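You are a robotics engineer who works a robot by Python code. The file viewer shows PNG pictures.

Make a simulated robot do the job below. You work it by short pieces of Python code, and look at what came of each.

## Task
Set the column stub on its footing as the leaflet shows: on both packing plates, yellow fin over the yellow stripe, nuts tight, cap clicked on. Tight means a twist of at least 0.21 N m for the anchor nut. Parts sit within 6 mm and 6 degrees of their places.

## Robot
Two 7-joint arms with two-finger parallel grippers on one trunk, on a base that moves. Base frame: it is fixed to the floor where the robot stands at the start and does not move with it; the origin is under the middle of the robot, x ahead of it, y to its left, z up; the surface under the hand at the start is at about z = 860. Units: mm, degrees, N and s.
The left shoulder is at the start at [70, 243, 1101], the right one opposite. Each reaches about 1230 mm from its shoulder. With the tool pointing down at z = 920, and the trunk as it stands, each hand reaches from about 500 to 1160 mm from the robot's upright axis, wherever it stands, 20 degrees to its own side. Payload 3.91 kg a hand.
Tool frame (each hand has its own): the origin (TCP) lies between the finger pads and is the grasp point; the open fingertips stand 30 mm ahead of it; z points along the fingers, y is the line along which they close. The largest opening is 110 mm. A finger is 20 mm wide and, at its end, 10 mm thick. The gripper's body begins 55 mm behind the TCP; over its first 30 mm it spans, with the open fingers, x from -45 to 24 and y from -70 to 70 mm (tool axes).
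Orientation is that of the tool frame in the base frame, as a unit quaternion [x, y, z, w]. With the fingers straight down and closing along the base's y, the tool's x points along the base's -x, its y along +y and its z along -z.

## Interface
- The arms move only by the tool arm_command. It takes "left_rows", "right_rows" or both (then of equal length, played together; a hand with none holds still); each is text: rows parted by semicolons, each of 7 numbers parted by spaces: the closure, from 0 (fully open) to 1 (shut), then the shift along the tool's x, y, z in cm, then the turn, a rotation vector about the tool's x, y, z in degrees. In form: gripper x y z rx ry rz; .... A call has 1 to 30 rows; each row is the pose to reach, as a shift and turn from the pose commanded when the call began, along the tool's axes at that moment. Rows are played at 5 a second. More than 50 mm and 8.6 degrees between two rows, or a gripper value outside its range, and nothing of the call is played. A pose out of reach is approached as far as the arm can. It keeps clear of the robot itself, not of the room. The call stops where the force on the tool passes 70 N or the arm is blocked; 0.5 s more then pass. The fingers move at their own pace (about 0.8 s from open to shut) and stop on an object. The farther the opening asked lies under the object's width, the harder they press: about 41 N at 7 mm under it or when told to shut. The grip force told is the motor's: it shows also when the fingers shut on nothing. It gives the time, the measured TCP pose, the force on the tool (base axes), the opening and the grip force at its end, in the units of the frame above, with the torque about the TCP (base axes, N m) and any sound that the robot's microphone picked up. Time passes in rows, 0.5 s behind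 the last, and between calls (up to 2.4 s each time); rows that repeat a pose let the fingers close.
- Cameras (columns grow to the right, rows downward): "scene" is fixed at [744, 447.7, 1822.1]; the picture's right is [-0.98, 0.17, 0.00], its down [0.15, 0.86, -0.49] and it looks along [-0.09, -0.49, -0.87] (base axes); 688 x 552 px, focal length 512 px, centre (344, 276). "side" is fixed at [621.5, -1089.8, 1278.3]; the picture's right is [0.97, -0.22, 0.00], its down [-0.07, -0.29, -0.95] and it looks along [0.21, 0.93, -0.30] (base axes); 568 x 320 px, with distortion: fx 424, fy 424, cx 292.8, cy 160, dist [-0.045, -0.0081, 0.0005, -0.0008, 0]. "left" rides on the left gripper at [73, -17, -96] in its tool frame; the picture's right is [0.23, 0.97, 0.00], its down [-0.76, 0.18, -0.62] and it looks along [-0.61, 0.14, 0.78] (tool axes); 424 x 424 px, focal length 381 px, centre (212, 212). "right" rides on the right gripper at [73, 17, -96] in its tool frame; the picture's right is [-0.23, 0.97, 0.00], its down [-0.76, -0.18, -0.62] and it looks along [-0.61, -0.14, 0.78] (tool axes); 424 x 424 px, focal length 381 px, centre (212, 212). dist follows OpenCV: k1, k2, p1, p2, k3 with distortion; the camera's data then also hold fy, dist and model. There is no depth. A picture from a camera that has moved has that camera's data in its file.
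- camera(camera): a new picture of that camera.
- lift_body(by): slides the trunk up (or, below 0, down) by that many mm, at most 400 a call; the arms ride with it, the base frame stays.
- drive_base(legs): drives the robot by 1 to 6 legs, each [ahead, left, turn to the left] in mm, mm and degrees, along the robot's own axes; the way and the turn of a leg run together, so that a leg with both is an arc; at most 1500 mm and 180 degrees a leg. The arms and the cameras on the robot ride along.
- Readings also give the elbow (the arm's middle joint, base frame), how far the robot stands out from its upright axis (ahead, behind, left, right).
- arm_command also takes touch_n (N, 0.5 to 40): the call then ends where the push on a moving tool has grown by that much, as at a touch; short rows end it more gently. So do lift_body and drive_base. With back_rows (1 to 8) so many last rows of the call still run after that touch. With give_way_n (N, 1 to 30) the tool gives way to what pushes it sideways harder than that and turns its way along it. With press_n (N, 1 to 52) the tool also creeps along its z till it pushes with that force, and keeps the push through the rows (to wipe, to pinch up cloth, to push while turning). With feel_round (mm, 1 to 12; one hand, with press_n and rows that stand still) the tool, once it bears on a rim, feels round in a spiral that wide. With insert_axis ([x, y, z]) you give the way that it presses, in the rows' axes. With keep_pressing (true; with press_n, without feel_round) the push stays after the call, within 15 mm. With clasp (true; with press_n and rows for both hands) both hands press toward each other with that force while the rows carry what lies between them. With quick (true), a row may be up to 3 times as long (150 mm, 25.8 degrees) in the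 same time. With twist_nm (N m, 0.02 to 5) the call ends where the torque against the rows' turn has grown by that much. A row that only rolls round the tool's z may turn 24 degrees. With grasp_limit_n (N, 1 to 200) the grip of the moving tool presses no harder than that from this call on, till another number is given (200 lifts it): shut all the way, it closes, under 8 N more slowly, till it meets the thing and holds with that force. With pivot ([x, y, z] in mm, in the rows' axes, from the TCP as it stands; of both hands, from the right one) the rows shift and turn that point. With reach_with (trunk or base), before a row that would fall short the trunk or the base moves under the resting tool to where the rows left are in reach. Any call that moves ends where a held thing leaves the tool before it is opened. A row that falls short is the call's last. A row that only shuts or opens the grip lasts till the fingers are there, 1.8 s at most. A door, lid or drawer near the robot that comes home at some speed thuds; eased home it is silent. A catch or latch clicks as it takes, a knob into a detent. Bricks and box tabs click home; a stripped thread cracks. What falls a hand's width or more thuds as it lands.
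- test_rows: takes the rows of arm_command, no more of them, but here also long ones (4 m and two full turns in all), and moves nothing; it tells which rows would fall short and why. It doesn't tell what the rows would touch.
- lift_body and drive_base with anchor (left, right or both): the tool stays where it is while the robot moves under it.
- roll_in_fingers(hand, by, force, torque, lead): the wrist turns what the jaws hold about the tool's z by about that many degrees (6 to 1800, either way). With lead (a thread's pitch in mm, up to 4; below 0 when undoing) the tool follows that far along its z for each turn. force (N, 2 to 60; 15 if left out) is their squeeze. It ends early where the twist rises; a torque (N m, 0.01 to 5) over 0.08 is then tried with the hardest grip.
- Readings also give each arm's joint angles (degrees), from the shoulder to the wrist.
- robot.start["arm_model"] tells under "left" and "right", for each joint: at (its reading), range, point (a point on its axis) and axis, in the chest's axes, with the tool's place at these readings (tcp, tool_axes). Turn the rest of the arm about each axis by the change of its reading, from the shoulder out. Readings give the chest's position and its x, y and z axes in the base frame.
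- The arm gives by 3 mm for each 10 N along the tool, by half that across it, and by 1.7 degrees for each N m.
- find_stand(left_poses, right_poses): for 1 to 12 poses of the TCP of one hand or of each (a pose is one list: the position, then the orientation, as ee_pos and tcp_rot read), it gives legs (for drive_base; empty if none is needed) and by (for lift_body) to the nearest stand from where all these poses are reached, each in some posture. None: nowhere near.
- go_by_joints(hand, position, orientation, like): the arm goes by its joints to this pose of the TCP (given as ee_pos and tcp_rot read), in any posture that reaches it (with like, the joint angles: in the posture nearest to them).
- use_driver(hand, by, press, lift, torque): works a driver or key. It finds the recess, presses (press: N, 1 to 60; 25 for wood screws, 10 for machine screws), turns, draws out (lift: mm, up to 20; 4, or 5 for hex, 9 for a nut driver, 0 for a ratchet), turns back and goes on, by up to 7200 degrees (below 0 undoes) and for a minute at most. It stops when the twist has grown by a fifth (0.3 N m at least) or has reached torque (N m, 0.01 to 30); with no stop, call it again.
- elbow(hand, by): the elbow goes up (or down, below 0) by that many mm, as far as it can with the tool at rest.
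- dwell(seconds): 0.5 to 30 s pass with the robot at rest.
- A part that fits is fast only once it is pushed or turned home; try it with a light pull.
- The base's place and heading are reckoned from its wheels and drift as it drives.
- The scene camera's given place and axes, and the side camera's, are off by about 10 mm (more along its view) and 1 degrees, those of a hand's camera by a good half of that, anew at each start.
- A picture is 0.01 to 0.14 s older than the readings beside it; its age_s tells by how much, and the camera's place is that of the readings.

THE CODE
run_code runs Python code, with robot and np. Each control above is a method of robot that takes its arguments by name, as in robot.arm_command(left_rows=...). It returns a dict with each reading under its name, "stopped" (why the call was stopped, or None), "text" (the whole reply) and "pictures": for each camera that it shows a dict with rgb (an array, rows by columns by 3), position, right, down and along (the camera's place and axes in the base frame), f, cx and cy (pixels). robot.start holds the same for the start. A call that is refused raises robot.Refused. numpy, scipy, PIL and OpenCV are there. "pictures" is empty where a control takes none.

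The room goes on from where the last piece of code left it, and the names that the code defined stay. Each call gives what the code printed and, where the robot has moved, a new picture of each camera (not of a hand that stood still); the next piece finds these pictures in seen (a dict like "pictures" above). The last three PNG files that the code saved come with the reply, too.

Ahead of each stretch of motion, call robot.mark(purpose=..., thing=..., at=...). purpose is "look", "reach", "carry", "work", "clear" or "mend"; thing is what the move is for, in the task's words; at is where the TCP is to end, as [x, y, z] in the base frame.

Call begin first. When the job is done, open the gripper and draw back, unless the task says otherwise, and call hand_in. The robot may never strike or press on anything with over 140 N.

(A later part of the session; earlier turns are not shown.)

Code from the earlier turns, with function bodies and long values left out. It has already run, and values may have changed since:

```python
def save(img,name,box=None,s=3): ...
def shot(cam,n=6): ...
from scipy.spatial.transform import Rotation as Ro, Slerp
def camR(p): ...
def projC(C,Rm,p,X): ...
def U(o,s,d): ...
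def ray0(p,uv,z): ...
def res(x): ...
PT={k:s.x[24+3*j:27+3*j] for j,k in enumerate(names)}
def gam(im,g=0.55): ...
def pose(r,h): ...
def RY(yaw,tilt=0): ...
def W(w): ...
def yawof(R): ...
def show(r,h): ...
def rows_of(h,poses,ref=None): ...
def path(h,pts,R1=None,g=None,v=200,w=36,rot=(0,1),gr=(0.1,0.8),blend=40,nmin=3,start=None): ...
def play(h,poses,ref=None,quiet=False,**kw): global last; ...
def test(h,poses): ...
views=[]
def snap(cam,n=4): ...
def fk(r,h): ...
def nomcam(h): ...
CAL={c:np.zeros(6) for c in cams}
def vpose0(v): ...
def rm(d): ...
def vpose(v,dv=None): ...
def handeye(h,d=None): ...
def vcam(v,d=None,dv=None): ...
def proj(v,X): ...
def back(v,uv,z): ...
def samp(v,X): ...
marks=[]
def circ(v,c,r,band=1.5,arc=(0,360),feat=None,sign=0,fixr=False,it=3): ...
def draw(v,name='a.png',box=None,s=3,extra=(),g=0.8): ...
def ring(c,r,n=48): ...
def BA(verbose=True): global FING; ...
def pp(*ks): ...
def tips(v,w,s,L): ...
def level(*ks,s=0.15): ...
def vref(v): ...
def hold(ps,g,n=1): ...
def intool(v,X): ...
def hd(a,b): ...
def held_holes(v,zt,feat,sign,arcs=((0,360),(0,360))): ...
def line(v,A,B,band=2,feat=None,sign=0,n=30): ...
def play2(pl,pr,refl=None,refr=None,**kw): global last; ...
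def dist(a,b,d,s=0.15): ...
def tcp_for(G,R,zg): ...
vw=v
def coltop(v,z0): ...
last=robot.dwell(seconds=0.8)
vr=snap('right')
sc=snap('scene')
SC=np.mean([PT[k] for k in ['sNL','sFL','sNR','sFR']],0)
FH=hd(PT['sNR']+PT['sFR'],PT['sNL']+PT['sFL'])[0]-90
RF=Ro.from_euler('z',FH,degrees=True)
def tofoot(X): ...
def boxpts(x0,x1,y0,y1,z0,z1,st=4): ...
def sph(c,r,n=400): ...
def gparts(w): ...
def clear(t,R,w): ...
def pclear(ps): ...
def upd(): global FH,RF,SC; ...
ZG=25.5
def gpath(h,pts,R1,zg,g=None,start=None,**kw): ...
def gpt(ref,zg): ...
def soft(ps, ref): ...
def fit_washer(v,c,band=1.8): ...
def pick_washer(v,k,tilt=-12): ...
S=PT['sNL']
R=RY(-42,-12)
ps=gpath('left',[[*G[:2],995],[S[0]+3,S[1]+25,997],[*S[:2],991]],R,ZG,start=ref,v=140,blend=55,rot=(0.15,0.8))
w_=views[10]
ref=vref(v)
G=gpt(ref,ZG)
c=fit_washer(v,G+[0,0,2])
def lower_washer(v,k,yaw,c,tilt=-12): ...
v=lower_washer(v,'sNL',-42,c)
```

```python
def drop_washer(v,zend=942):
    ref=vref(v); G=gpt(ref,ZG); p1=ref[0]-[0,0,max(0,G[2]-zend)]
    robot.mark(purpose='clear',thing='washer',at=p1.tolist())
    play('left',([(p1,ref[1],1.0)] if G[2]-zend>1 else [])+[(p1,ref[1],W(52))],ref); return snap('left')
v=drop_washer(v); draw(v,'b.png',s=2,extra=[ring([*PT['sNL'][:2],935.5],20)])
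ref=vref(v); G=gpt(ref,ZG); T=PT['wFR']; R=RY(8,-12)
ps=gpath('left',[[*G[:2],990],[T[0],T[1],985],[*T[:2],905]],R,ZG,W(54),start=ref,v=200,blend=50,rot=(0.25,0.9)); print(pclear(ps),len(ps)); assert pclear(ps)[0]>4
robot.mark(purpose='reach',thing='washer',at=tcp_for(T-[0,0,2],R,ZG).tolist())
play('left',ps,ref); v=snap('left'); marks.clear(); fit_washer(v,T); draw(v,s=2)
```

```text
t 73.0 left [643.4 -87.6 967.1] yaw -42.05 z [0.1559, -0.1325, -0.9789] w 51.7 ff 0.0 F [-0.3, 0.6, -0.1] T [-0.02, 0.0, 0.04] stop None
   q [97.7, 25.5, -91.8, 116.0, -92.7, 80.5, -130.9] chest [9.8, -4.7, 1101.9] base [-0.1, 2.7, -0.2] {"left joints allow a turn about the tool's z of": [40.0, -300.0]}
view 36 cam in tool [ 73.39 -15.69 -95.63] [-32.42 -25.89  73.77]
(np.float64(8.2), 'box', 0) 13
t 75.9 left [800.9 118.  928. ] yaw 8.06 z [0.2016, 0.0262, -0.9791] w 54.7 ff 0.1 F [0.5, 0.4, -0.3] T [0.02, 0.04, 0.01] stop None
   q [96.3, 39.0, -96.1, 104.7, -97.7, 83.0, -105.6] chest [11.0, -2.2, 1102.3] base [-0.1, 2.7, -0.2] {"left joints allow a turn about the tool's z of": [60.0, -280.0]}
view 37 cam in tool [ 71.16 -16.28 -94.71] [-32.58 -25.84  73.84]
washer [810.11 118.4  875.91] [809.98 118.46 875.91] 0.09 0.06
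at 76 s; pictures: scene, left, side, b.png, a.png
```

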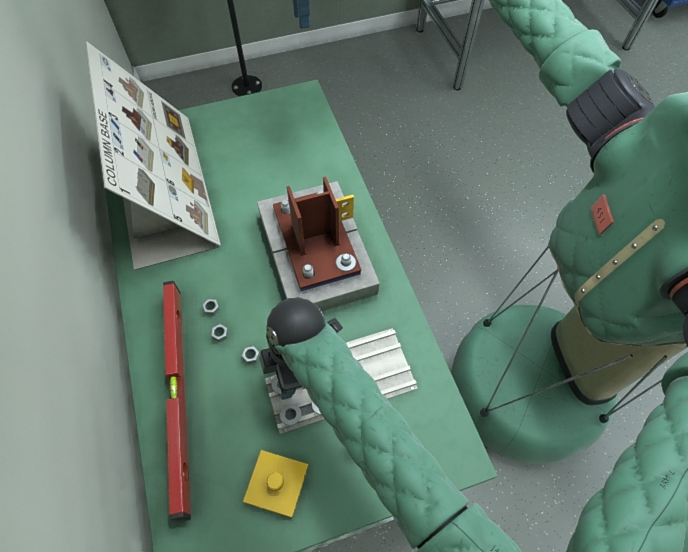

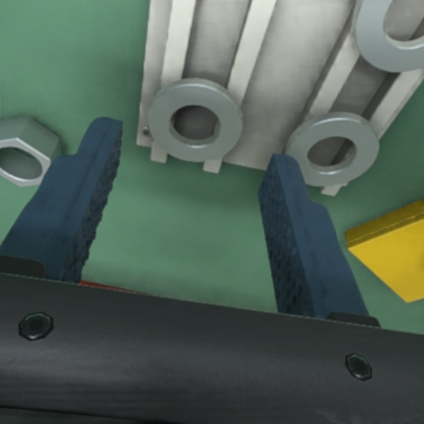

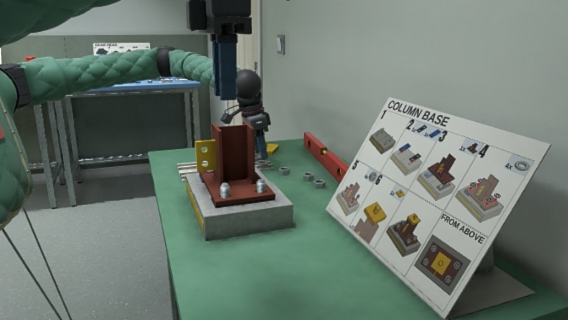

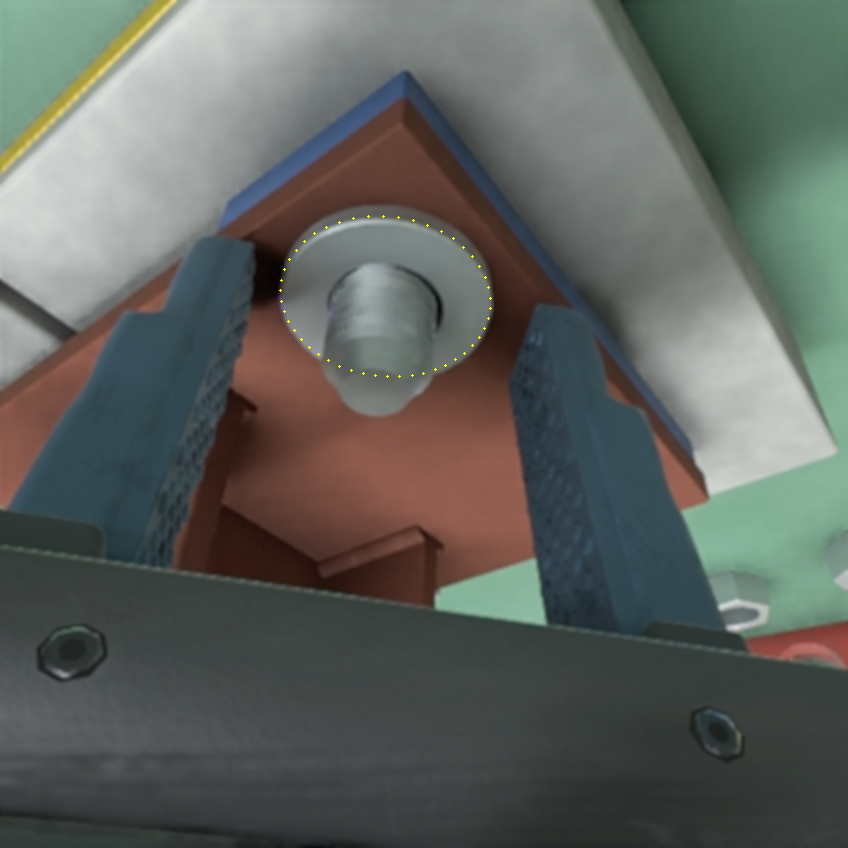

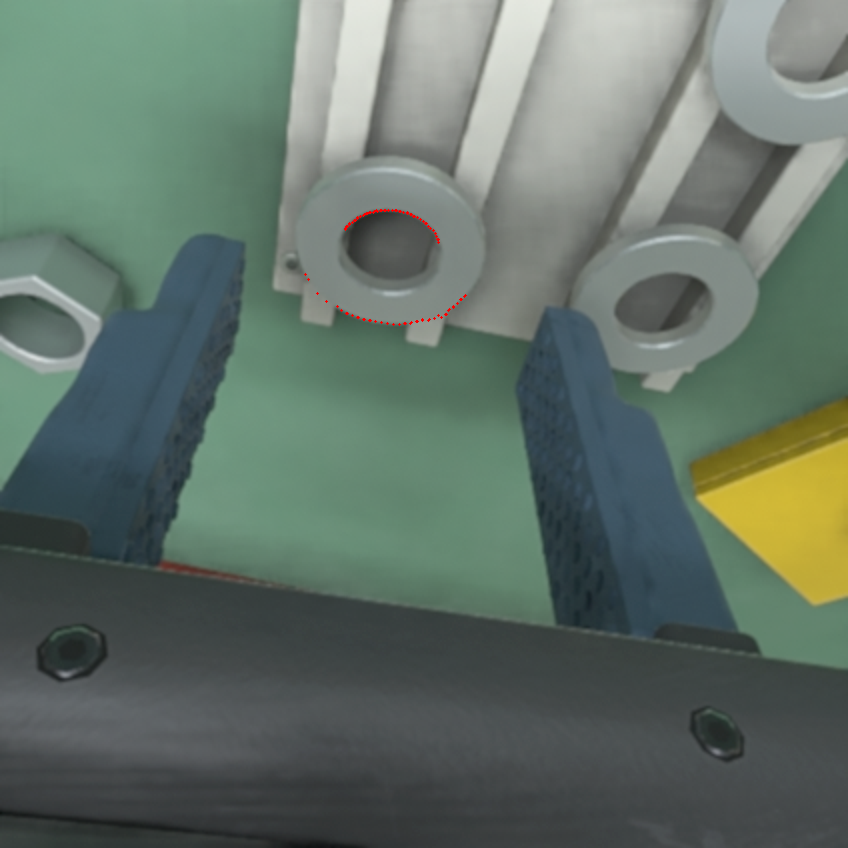

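```python
def see_washers(v,ks):
    for k in ks: v['obs'][k]=(*proj(v,fit_washer(v,PT[k],2.5))[0],0.3)
    BA(False); upd(); print(v['d'])
v['obs']=U((0,0),2,dict(c1=(815,606),c2=(697,498)))
see_washers(v,['wFR','wFL'])
v=pick_washer(v,'wFR'); draw(v,'b.png',s=2)
ref=vref(v); G=gpt(ref,ZG); S=PT['sFL']; R=RY(-52,-12)
ps=gpath('left',[[*G[:2],995],[S[0]+3,S[1]+25,997],[*S[:2],993]],R,ZG,start=ref,v=140,blend=55,rot=(0.1,0.8)); print(pclear(ps),len(ps))
if abs(last['left_gripper_width']-39)<2 and pclear(ps)[0]>5:
    robot.mark(purpose='carry',thing='washer',at=tcp_for([*S[:2],942],R,ZG).tolist())
    play('left',soft(ps,ref),ref)
    v=snap('left'); c=fit_washer(v,gpt(vref(v),ZG)+[0,0,2]); draw(v,extra=[ring(S,6),ring(S-[0,0,6.5],10),ring([*PT['sNL'][:2],935.5],20)])
```

```text
washer [810.1  118.4  875.91] [809.98 118.47 875.91] 0.08 0.06
washer [800.92 180.32 875.85] [801.11 180.23 875.85] 0.08 0.07
[-0.48  0.4  -1.61 -0.36  0.06  0.12]
washer [807.78 118.23 876.23] [808.22 118.29 876.23] 0.15 0.06
t 78.1 left [803.1 117.1 902.1] yaw 7.88 z [0.207, 0.0341, -0.9777] w 38.6 ff 40.5 F [-0.4, -1.3, 1.5] T [-0.03, 0.0, 0.0] stop None
   q [94.7, 38.5, -97.0, 104.4, -99.7, 81.9, -105.2] chest [10.8, -2.4, 1102.3] base [-0.1, 2.7, -0.2] {'left_mean force': [0.24, -0.21, 0.72], 'right_mean force': [0.0, 0.25, 0.01], "left joints allow a turn about the tool's z of": [60.0, -280.0]}
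view 38 cam in tool [ 71.69 -17.21 -94.74] [-32.62 -25.63  73.79]
(np.float64(18.0), 'box', 14) 15
t 81.8 left [ 720.4  -75.4 1017.9] yaw -52.24 z [0.1311, -0.1661, -0.9774] w 38.6 ff 41.1 F [-0.2, 0.5, 1.0] T [0.01, 0.01, 0.02] stop None
   q [99.4, 26.0, -89.5, 106.3, -87.0, 81.1, -151.4] chest [10.6, -3.2, 1102.5] base [-0.1, 2.7, -0.2] {"left joints allow a turn about the tool's z of": [20.0, -320.0]}
view 39 cam in tool [ 73.44 -15.71 -94.21] [-32.57 -25.85  73.74]
washer [722.85 -78.25 994.15] [723.63 -78.49 994.15] 0.1 0.08
at 82 s; pictures: scene, left, side, b.png, a.png
```

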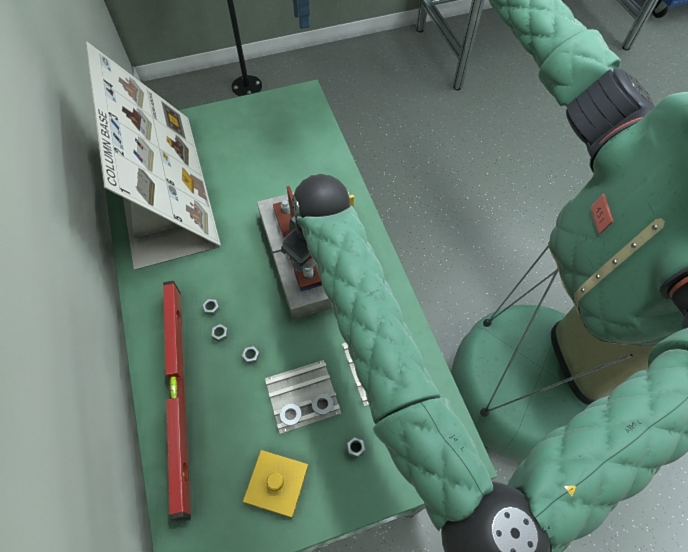

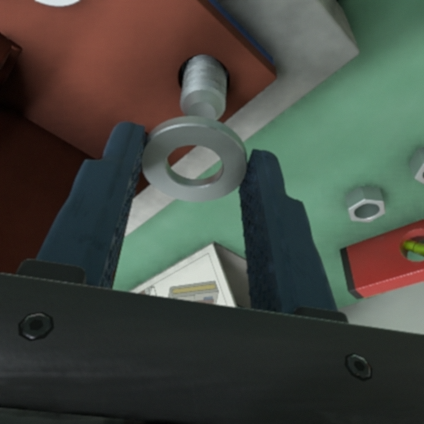

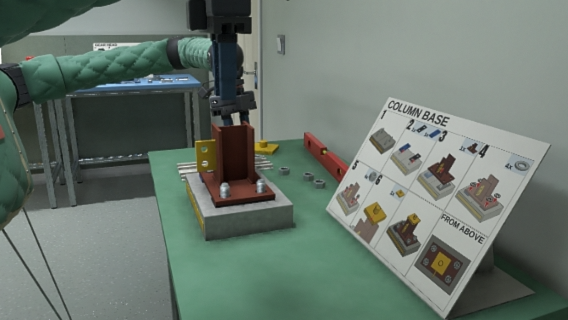

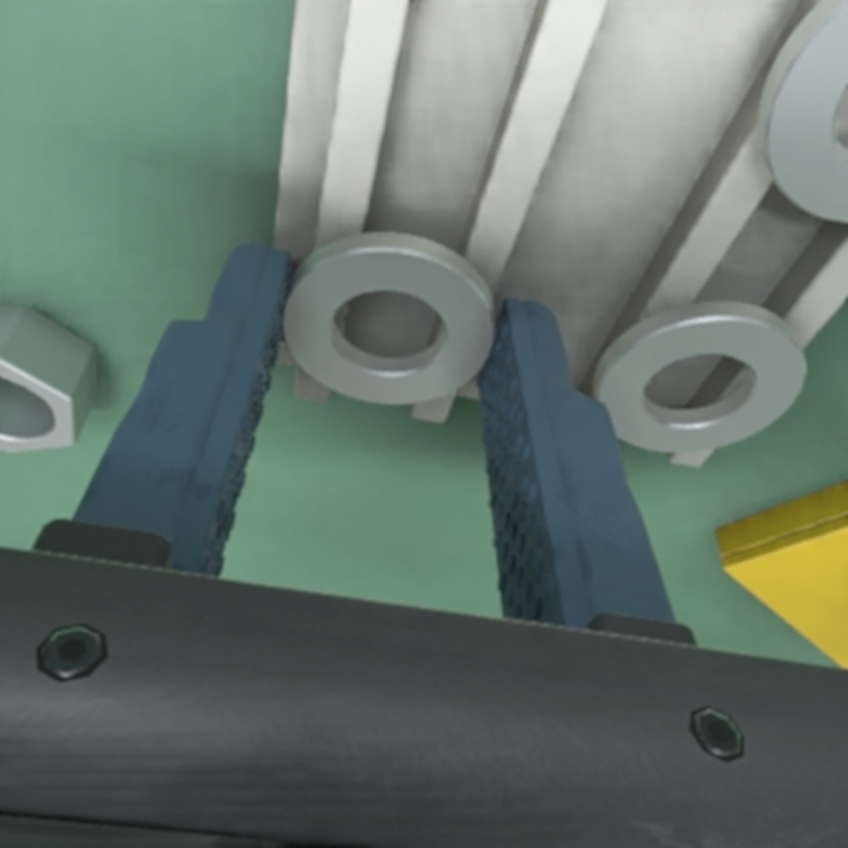

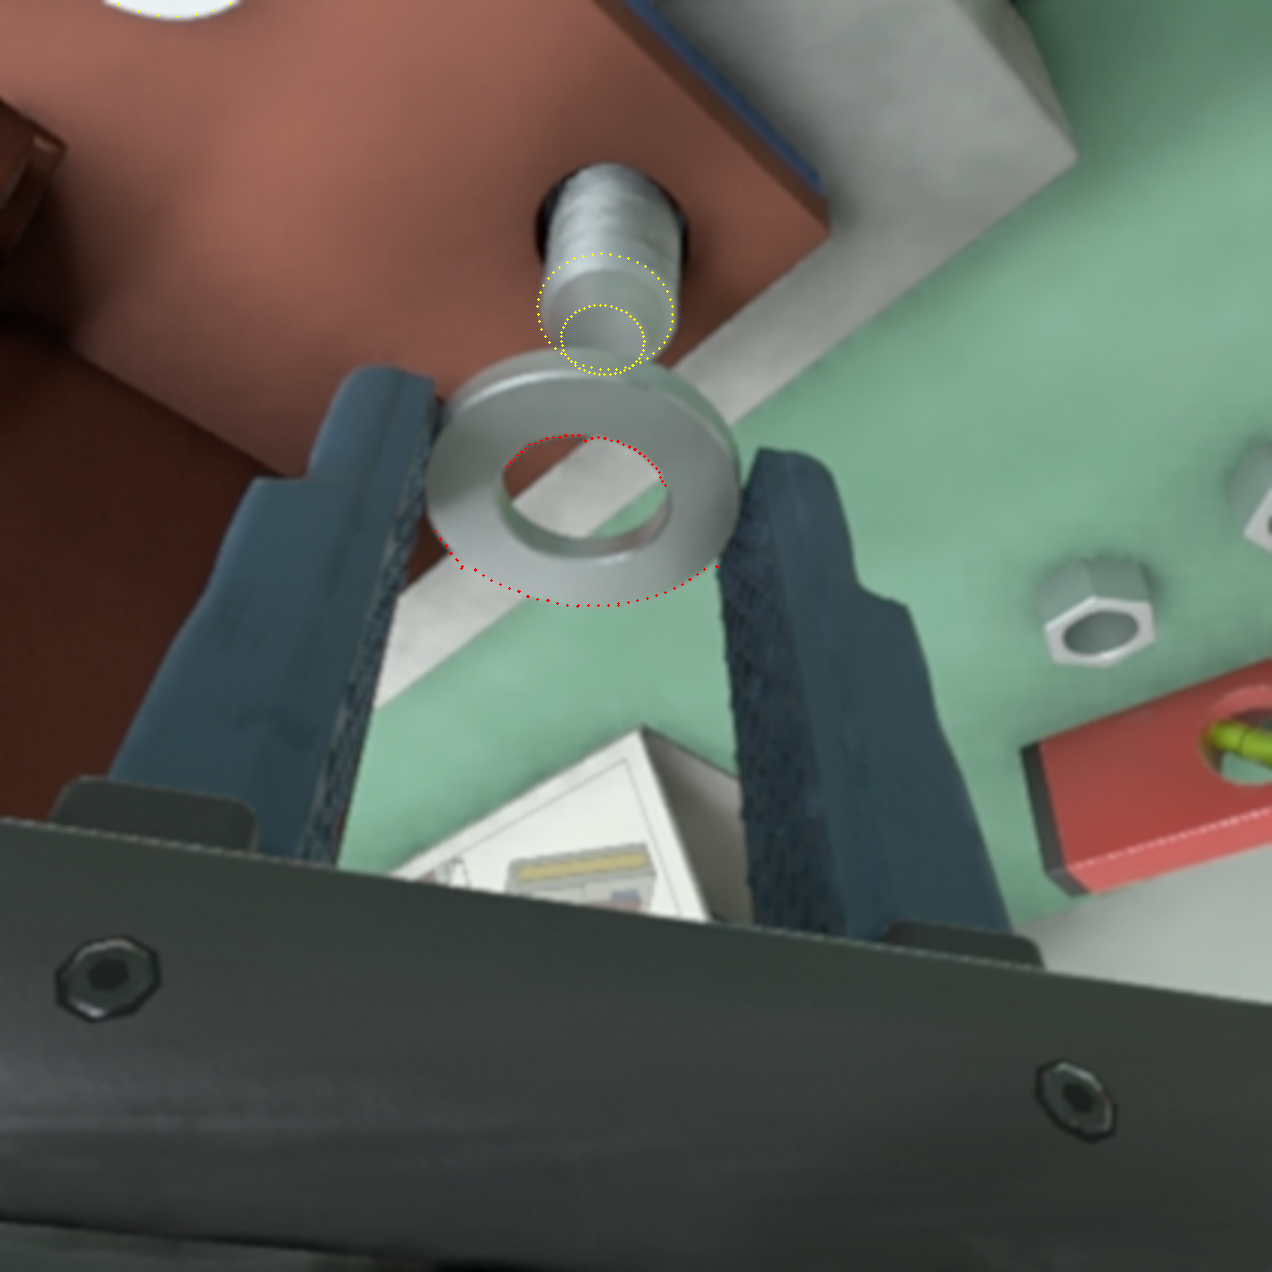

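```python
o=views[37]['obs']; o['c4']=o.pop('c1'); o['c1']=o.pop('c2')
v['obs']=U((0,0),3,dict(n1=(1100,632),fFL=(1078,157),qFL=(830,233),sFL=(608,347)))
BA(); upd(); print(v['d'],views[37]['d']); pp('sFL','wFR','wFL','wNL')
dz=vref(views[38])[0][2]-PT['wFR'][2]; ref=vref(v); G=gpt(ref,ZG); print(dz,G)
marks.clear(); c=fit_washer(v,[*gpt(ref,29)[:2],ref[0][2]-dz]); print(c)
v=lower_washer(v,'sFL',-52,c); draw(v,s=2,extra=[ring(PT['sFL'],6)])
```

```text
cost 84.1 dof 304 fing [ 9.53  1.04 29.96] bad [((6, 'kcFR'), np.float64(-2.9)), ((9, 'wFR'), np.float64(-3.2))]
scene [ 6.16 -5.83  7.97 -0.08  0.18 -0.42] [2.98 2.07 2.34 0.14 0.17 0.07]
side [-2.69 -9.76  6.48 -0.84 -0.68 -0.09] [1.46 1.69 2.05 0.09 0.13 0.07]
left [ 2.11  5.27 -1.13 -0.35  0.06 -0.12] [0.29 0.27 0.55 0.09 0.1  0.07]
right [-3.31  6.48  6.5  -0.12  0.46  0.26] [0.37 0.32 0.5  0.1  0.12 0.09]
[-0.66 -0.04 -0.13  0.01  0.01 -0.02] [-0.34  0.16 -0.89 -0.01  0.02 -0.07]
sFL [725.44 -79.56 958.66] +- [0.28 0.24 0.55]
wFR [808.89 118.43 876.01] +- [0.57 0.32 0.69]
wFL [800.12 179.81 875.97] +- [0.56 0.45 0.7 ]
wNL [739.18 171.13 875.96] +- [0.48 0.41 0.69]
25.622899751527598 [723.55 -79.21 992.01]
washer [724.48 -80.52 991.31] [724.57 -80.17 991.31] 0.11 0.09
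[724.52 -80.34 991.31]
(np.float64(10.1), 'box', 3)
t 84.5 left [722.6 -74.4 967.3] yaw -52.13 z [0.1215, -0.1635, -0.979] w 38.6 ff 40.9 F [-0.6, 0.0, -1.5] T [0.01, 0.03, -0.01] stop None
   q [96.4, 26.0, -91.2, 106.5, -90.0, 79.1, -151.1] chest [10.7, -3.3, 1102.5] base [-0.1, 2.7, -0.2] {"left joints allow a turn about the tool's z of": [20.0, -320.0]}
view 40 cam in tool [ 72.36 -16.3  -96.18] [-32.61 -25.84  73.83]
at 85 s; pictures: scene, left, side, a.png
```

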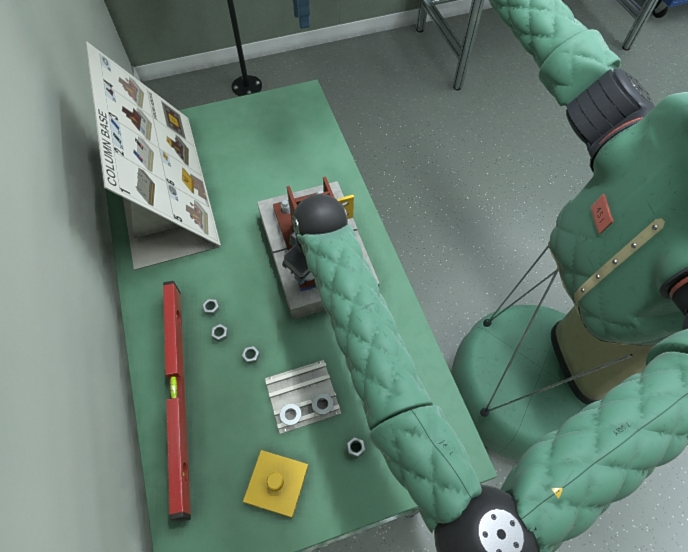

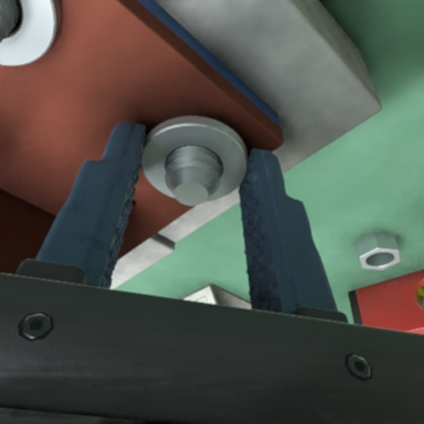

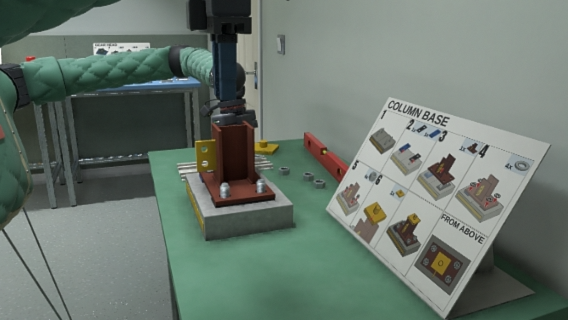

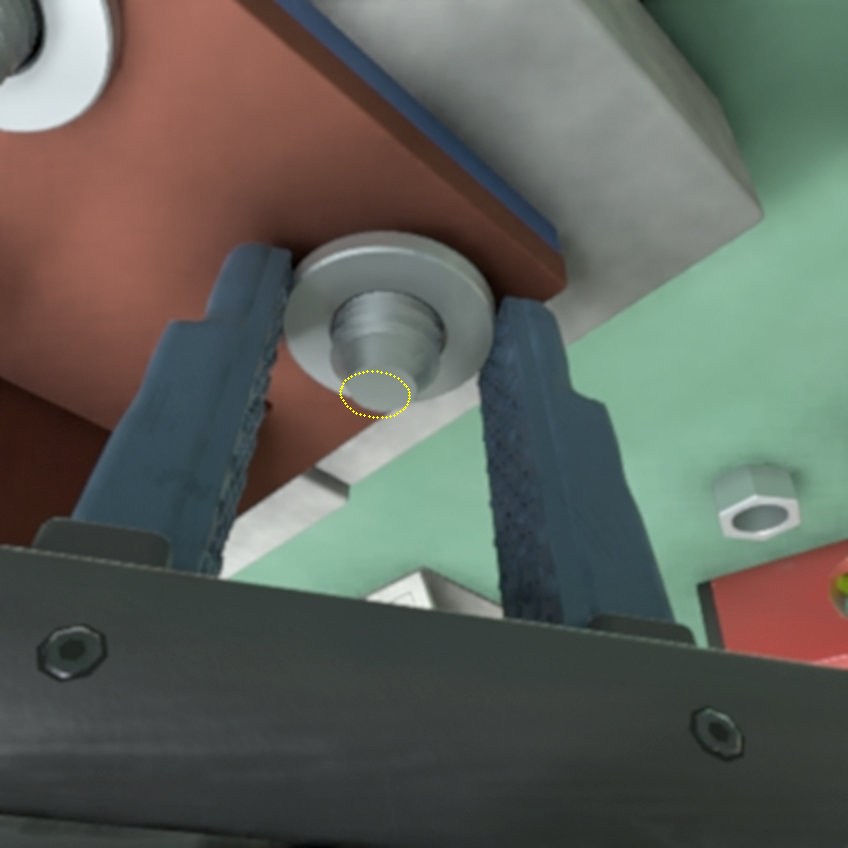

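```python
v=drop_washer(v); draw(v,'b.png',s=2,extra=[ring([*PT['sFL'][:2],936],20)])
ref=vref(v); G=gpt(ref,ZG); T=PT['wNL']; R=RY(8,-12)
ps=gpath('left',[[*G[:2],990],[T[0],T[1]-15,975],[*T[:2],903]],R,ZG,W(54),start=ref,v=200,blend=50,rot=(0.25,0.9)); print(pclear(ps),len(ps)); assert pclear(ps)[0]>4
robot.mark(purpose='reach',thing='washer',at=tcp_for(T-[0,0,2],R,ZG).tolist())
play('left',ps,ref); v=snap('left'); marks.clear(); see_washers(v,['wNL','wFL'])
assert np.abs(v['d'][:3]).max()<2
v=pick_washer(v,'wNL'); vgw=v; draw(v,'c.png',s=2)
ref=vref(v); G=gpt(ref,ZG); S=PT['sNR']; R=RY(50,-12)
ps=gpath('left',[[*G[:2],935],[700,-40,1098],[S[0]-2,S[1]-12,1098],[*S[:2],993]],R,ZG,start=ref,v=180,blend=45,rot=(0.1,0.7)); print(pclear(ps),len(ps)); test('left',ps)
```

```text
t 85.1 left [722.3 -74.6 967. ] yaw -52.18 z [0.1216, -0.1637, -0.979] w 52.7 ff 0.1 F [0.3, -0.3, 0.8] T [0.0, 0.01, -0.01] stop None
   q [96.4, 26.0, -91.2, 106.4, -90.0, 79.2, -151.2] chest [10.7, -3.3, 1102.5] base [-0.1, 2.7, -0.2] {"left joints allow a turn about the tool's z of": [20.0, -320.0]}
view 41 cam in tool [ 72.16 -15.63 -96.06] [-32.55 -25.75  73.81]
(np.float64(9.6), 'box', 0) 16
t 88.7 left [732.6 170.6 927.9] yaw 8.07 z [0.2131, 0.029, -0.9766] w 52.7 ff 0.2 F [-0.5, 0.3, -0.4] T [-0.01, -0.01, 0.0] stop None
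   q [96.9, 47.3, -96.4, 115.6, -98.9, 83.6, -102.8] chest [10.0, -1.5, 1101.6] base [-0.1, 2.7, -0.2] {"left joints allow a turn about the tool's z of": [70.0, -280.0]}
view 42 cam in tool [ 72.22 -18.58 -96.06] [-32.63 -25.74  73.58]
washer [738.55 170.53 875.96] [738.84 170.71 875.96] 0.11 0.09
washer [800.06 179.56 875.97] [800.12 179.4  875.97] 0.16 0.15
[0.23 0.28 0.03 0.01 0.01 0.  ]
washer [738.73 170.78 876.02] [739.04 170.98 876.02] 0.1 0.1
t 90.8 left [733.4 169.9 898. ] yaw 8.18 z [0.2053, 0.0287, -0.9783] w 38.7 ff 40.5 F [0.4, -0.3, 0.4] T [0.02, 0.03, -0.01] stop None
   q [95.6, 47.1, -98.1, 115.4, -100.5, 81.7, -102.3] chest [9.8, -1.5, 1101.2] base [-0.1, 2.7, -0.2] {'left_mean force': [-0.29, -0.12, 0.02], 'right_mean force': [-0.21, -0.05, 0.01], "left joints allow a turn about the tool's z of": [70.0, -280.0]}
view 43 cam in tool [ 72.64 -16.39 -95.93] [-32.54 -25.78  73.66]
(np.float64(18.0), 'box', 23) 24
every row is in reach
at 91 s; pictures: scene, left, side, b.png, c.png
```

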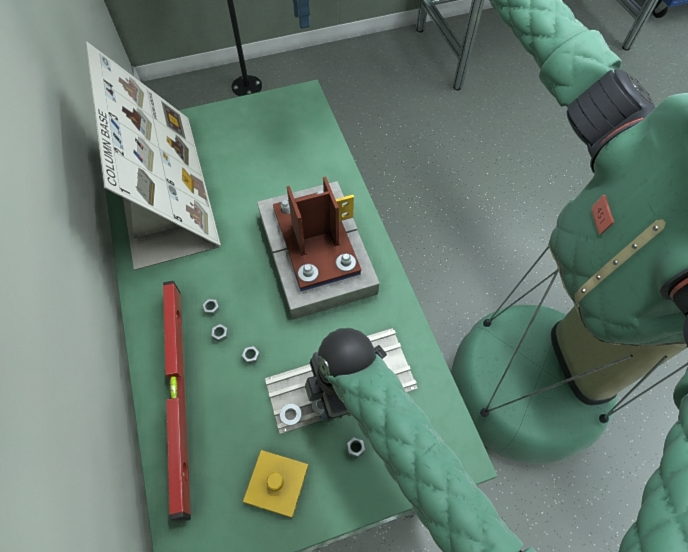

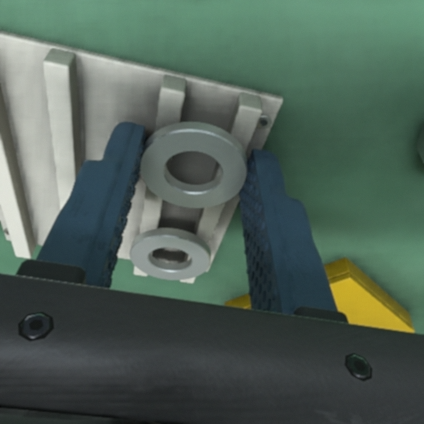

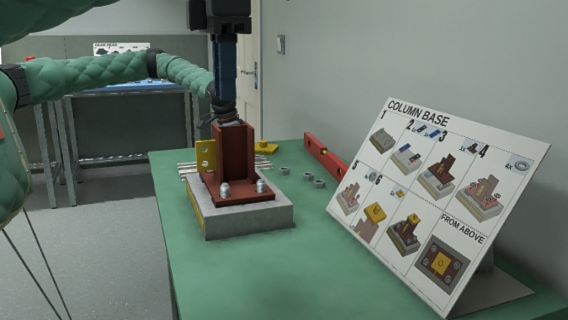

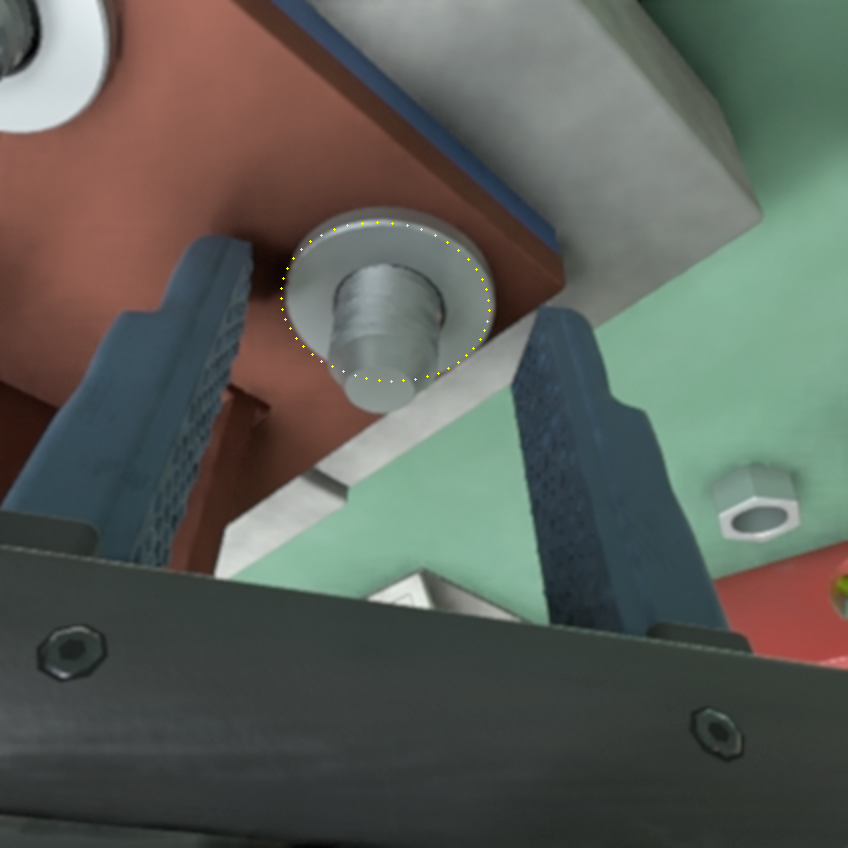

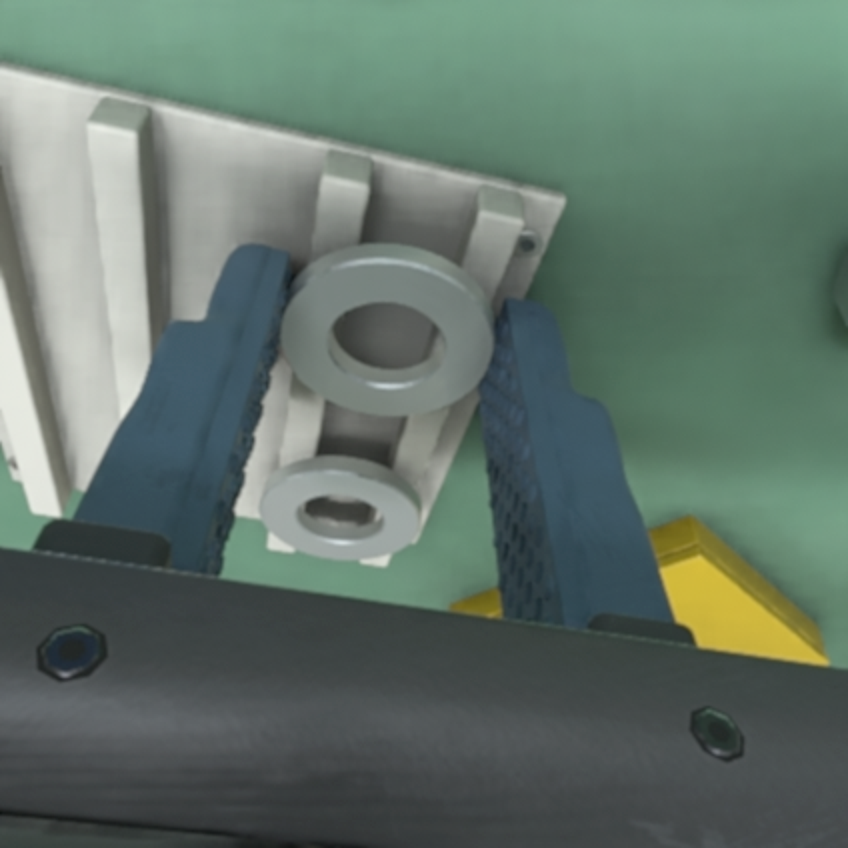

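```python
robot.mark(purpose='carry',thing='washer',at=tcp_for([*S[:2],942],R,ZG).tolist())
play('left',soft(ps,ref),ref); print(last['left_elbow'])
v=snap('left'); marks.clear(); dz=vref(vgw)[0][2]-PT['wNL'][2]; ref=vref(v)
c=fit_washer(v,[*gpt(ref,ZG)[:2],ref[0][2]-dz]); draw(v,extra=[ring(S,6),ring(S-[0,0,6],10),PT['qNR'],PT['qFR']])
```

```text
t 96.2 left [ 665.5 -262.4 1018.3] yaw 49.86 z [0.1265, 0.1575, -0.9794] w 38.7 ff 40.9 F [-0.7, 0.6, 0.2] T [0.0, 0.03, 0.0] stop None
   q [105.3, 0.6, -94.5, 91.6, -82.6, 94.3, -40.3] chest [9.4, -6.4, 1101.4] base [-0.1, 2.7, -0.2] {"left joints allow a turn about the tool's z of": [130.0, -230.0]}
[592.5, 212.8, 1243.3]
view 44 cam in tool [ 71.5  -17.62 -96.21] [-32.58 -25.92  73.71]
washer [ 670.19 -257.08  996.66] [ 670.26 -257.07  996.66] 0.1 0.12
at 96 s; pictures: scene, left, side, a.png
```

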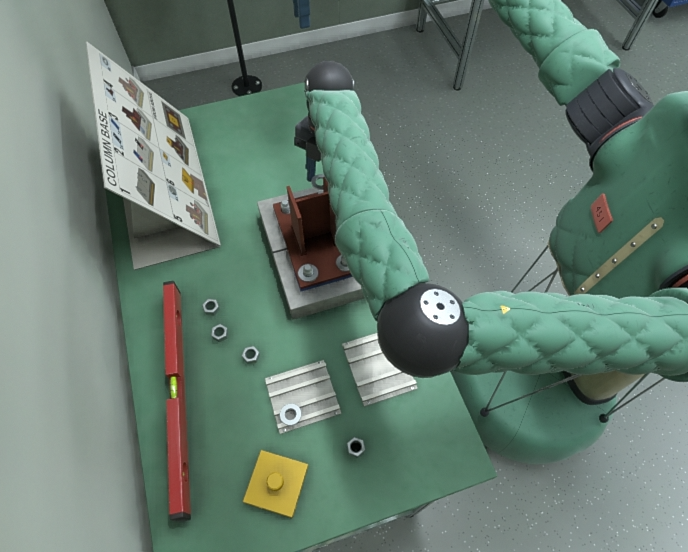

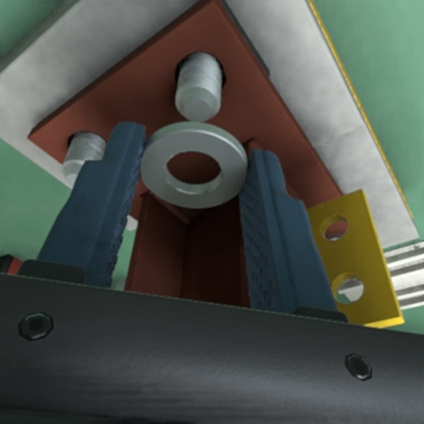

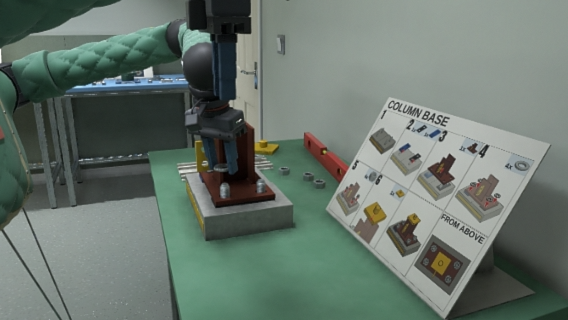

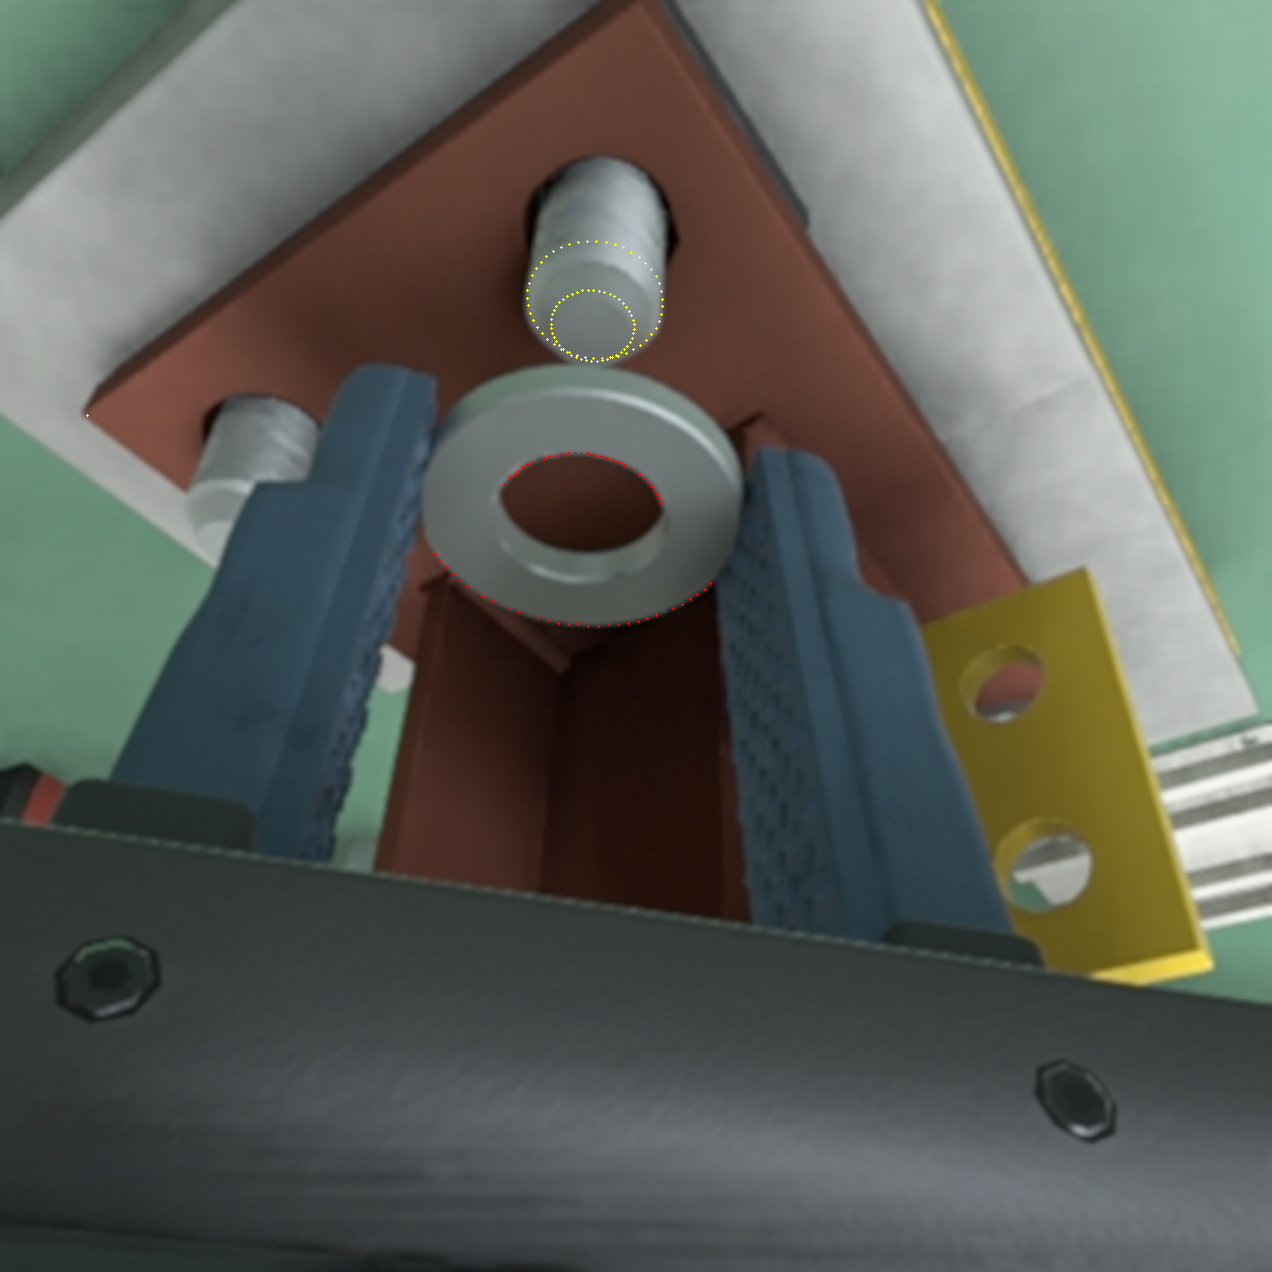

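```python
v['obs']=U((0,0),3,dict(qFR=(84,412),fNL=(1258,711),sNR=(593,330)))
BA(False); upd(); print(v['d']); ref=vref(v)
c=fit_washer(v,[*gpt(ref,ZG)[:2],ref[0][2]-dz])
v=lower_washer(v,'sNR',50,c); draw(v,s=2,extra=[ring(PT['sNR'],6)]); print(last['left_elbow'])
```

```text
[-0.23 -0.29 -0.07 -0.02  0.01  0.08]
washer [ 669.95 -257.33  996.59] [ 670.02 -257.33  996.59] 0.1 0.11
(np.float64(9.8), 'box', 4)
t 99.1 left [ 665.6 -264.   968.4] yaw 49.98 z [0.137, 0.1626, -0.9771] w 38.7 ff 40.7 F [2.1, 3.0, 2.0] T [0.1, -0.08, -0.03] stop None
   q [102.8, 0.2, -96.9, 92.5, -85.7, 91.9, -39.0] chest [9.7, -6.1, 1101.4] base [-0.1, 2.7, -0.2] {"left joints allow a turn about the tool's z of": [130.0, -210.0]}
view 45 cam in tool [ 72.86 -16.66 -96.91] [-32.34 -25.73  73.87]
[599.9, 208.1, 1219.0]
at 99 s; pictures: scene, left, side, a.png
```

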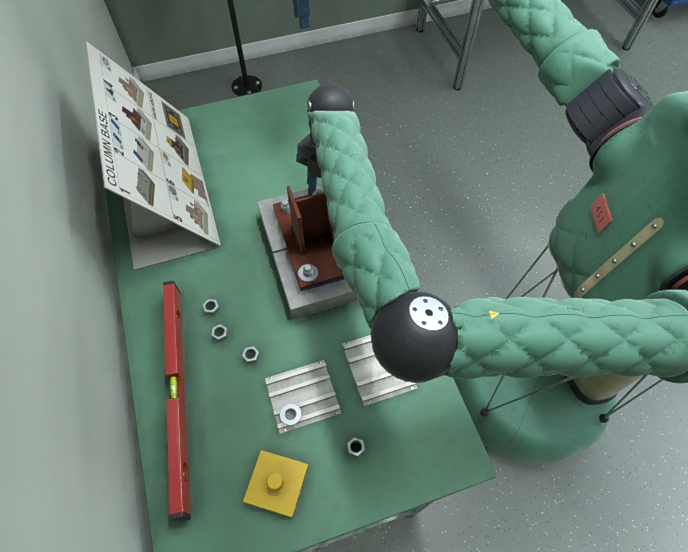

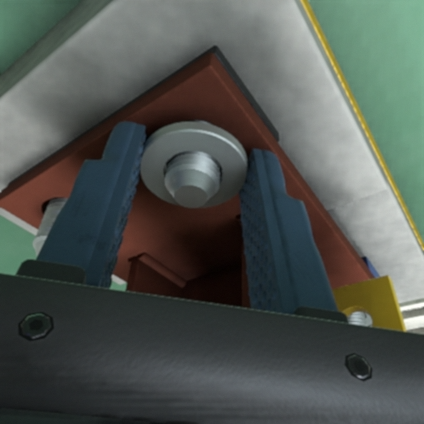

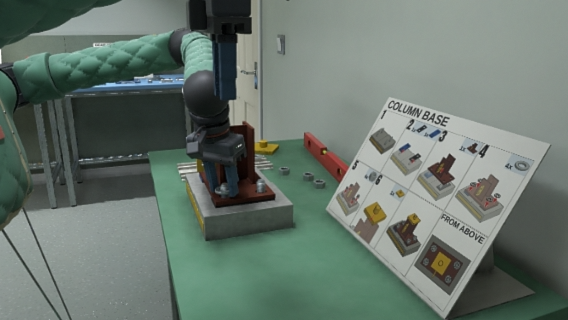

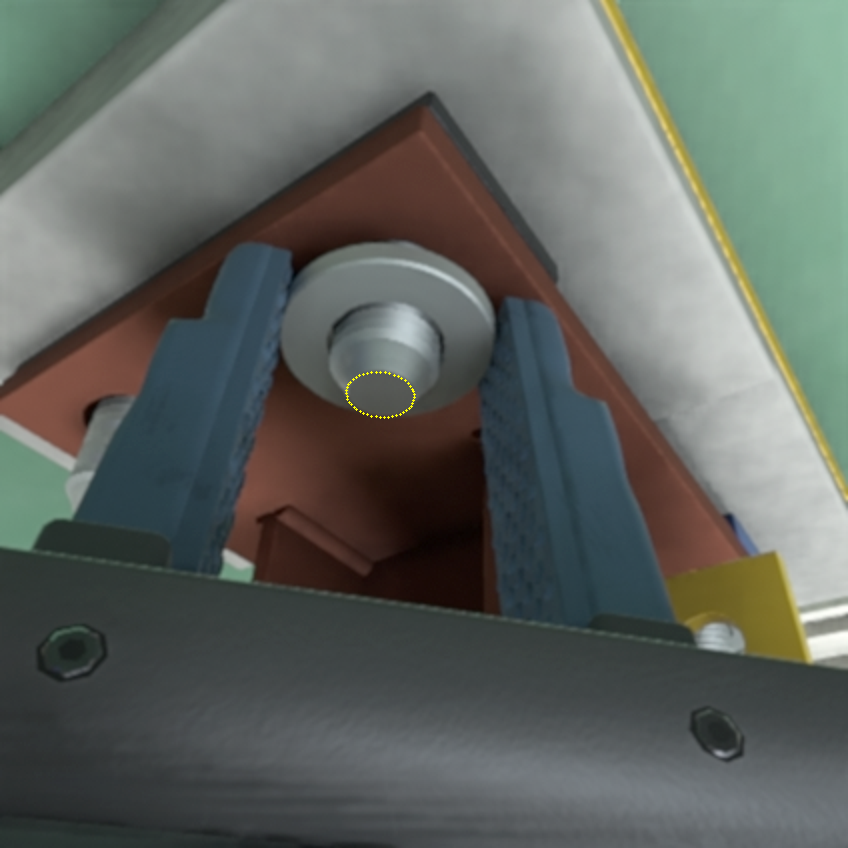

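```python
v=drop_washer(v,942.6); draw(v,'b.png',s=2,extra=[ring([*PT['sNR'][:2],936],20)])
ref=vref(v); G=gpt(ref,ZG); T=PT['wFL']; R=RY(8,-12)
ps=gpath('left',[[G[0],G[1]-3,1000],[G[0],G[1]-10,1098],[720,-50,1098],[*T[:2],945],[*T[:2],903]],R,ZG,W(54),start=ref,v=220,blend=45,rot=(0.3,0.9)); print(pclear(ps),len(ps)); assert pclear(ps)[0]>4
robot.mark(purpose='reach',thing='washer',at=tcp_for(T-[0,0,2],R,ZG).tolist())
play('left',ps,ref); v=snap('left'); marks.clear(); see_washers(v,['wFL'])
assert np.abs(v['d'][:3]).max()<2
v=pick_washer(v,'wFL'); vgw=v; draw(v,'c.png',s=2)
ref=vref(v); G=gpt(ref,ZG); S=PT['sFR']; R=RY(56,-12)
ps=gpath('left',[[*G[:2],935],[770,-40,1098],[S[0]+2,S[1]-12,1098],[*S[:2],993]],R,ZG,start=ref,v=180,blend=45,rot=(0.1,0.7)); print(pclear(ps),len(ps)); test('left',ps)
if abs(last['left_gripper_width']-39)<2 and pclear(ps)[0]>8:
    robot.mark(purpose='carry',thing='washer',at=tcp_for([*S[:2],942],R,ZG).tolist())
    play('left',soft(ps,ref),ref)
    v=snap('left'); marks.clear(); dz=vref(vgw)[0][2]-PT['wFL'][2]; ref=vref(v)
    c=fit_washer(v,[*gpt(ref,ZG)[:2],ref[0][2]-dz]); draw(v,extra=[ring(S,6),PT['qNR'],PT['qFR']])
```

```text
t 99.8 left [ 664.3 -266.3  967.4] yaw 49.84 z [0.1354, 0.1616, -0.9775] w 51.9 ff 0.0 F [-0.7, 0.0, -1.0] T [0.03, 0.0, 0.0] stop None
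   q [102.7, 0.1, -97.1, 92.5, -85.7, 91.8, -38.9] chest [9.5, -6.6, 1101.4] base [-0.1, 2.7, -0.2] {"left joints allow a turn about the tool's z of": [130.0, -210.0]}
view 46 cam in tool [ 71.58 -16.38 -95.14] [-32.49 -25.94  73.67]
(np.float64(11.5), 'box', 0) 21
t 104.5 left [795.  179.6 928.5] yaw 7.83 z [0.2037, 0.0259, -0.9787] w 54.9 ff 0.2 F [0.6, -0.4, 0.0] T [0.0, 0.02, -0.02] stop None
   q [96.8, 44.8, -96.7, 106.9, -97.4, 82.3, -109.4] chest [10.1, -1.6, 1102.4] base [-0.1, 2.7, -0.2] {"left joints allow a turn about the tool's z of": [60.0, -280.0]}
view 47 cam in tool [ 71.68 -16.87 -96.23] [-32.42 -25.75  73.88]
washer [801.65 180.26 876.17] [801.6  180.42 876.17] 0.14 0.07
[-0.83 -0.27 -0.57 -0.01  0.02 -0.  ]
washer [800.31 179.82 876.22] [800.37 180.03 876.22] 0.12 0.08
t 106.6 left [795.9 180.1 899.7] yaw 8.19 z [0.2071, 0.0308, -0.9778] w 38.9 ff 40.8 F [-0.4, -0.2, 1.4] T [0.03, 0.03, 0.03] stop None
   q [94.9, 44.6, -97.5, 106.6, -99.7, 80.9, -108.6] chest [10.0, -1.7, 1102.5] base [-0.1, 2.7, -0.2] {'left_mean force': [-0.03, 0.05, 0.59], 'right_mean force': [-0.09, -0.03, -0.04], "left joints allow a turn about the tool's z of": [60.0, -280.0]}
view 48 cam in tool [ 71.34 -18.75 -94.76] [-32.47 -25.73  73.71]
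(np.float64(15.1), 'body', 23) 24
every row is in reach
t 112.0 left [ 743.9 -251.9 1015.5] yaw 56.01 z [0.1193, 0.1738, -0.9775] w 38.9 ff 41.1 F [-0.1, -0.1, -0.1] T [0.0, -0.01, -0.02] stop None
   q [103.1, 0.4, -94.3, 82.3, -85.3, 96.2, -43.1] chest [11.0, -5.0, 1102.0] base [-0.1, 2.7, -0.2] {"left joints allow a turn about the tool's z of": [120.0, -220.0]}
view 49 cam in tool [ 72.1  -17.79 -96.13] [-32.47 -25.84  73.79]
washer [ 746.58 -248.63  992.66] [ 746.64 -248.59  992.66] 0.09 0.05
at 112 s; pictures: scene, left, side, b.png, c.png, a.png
```

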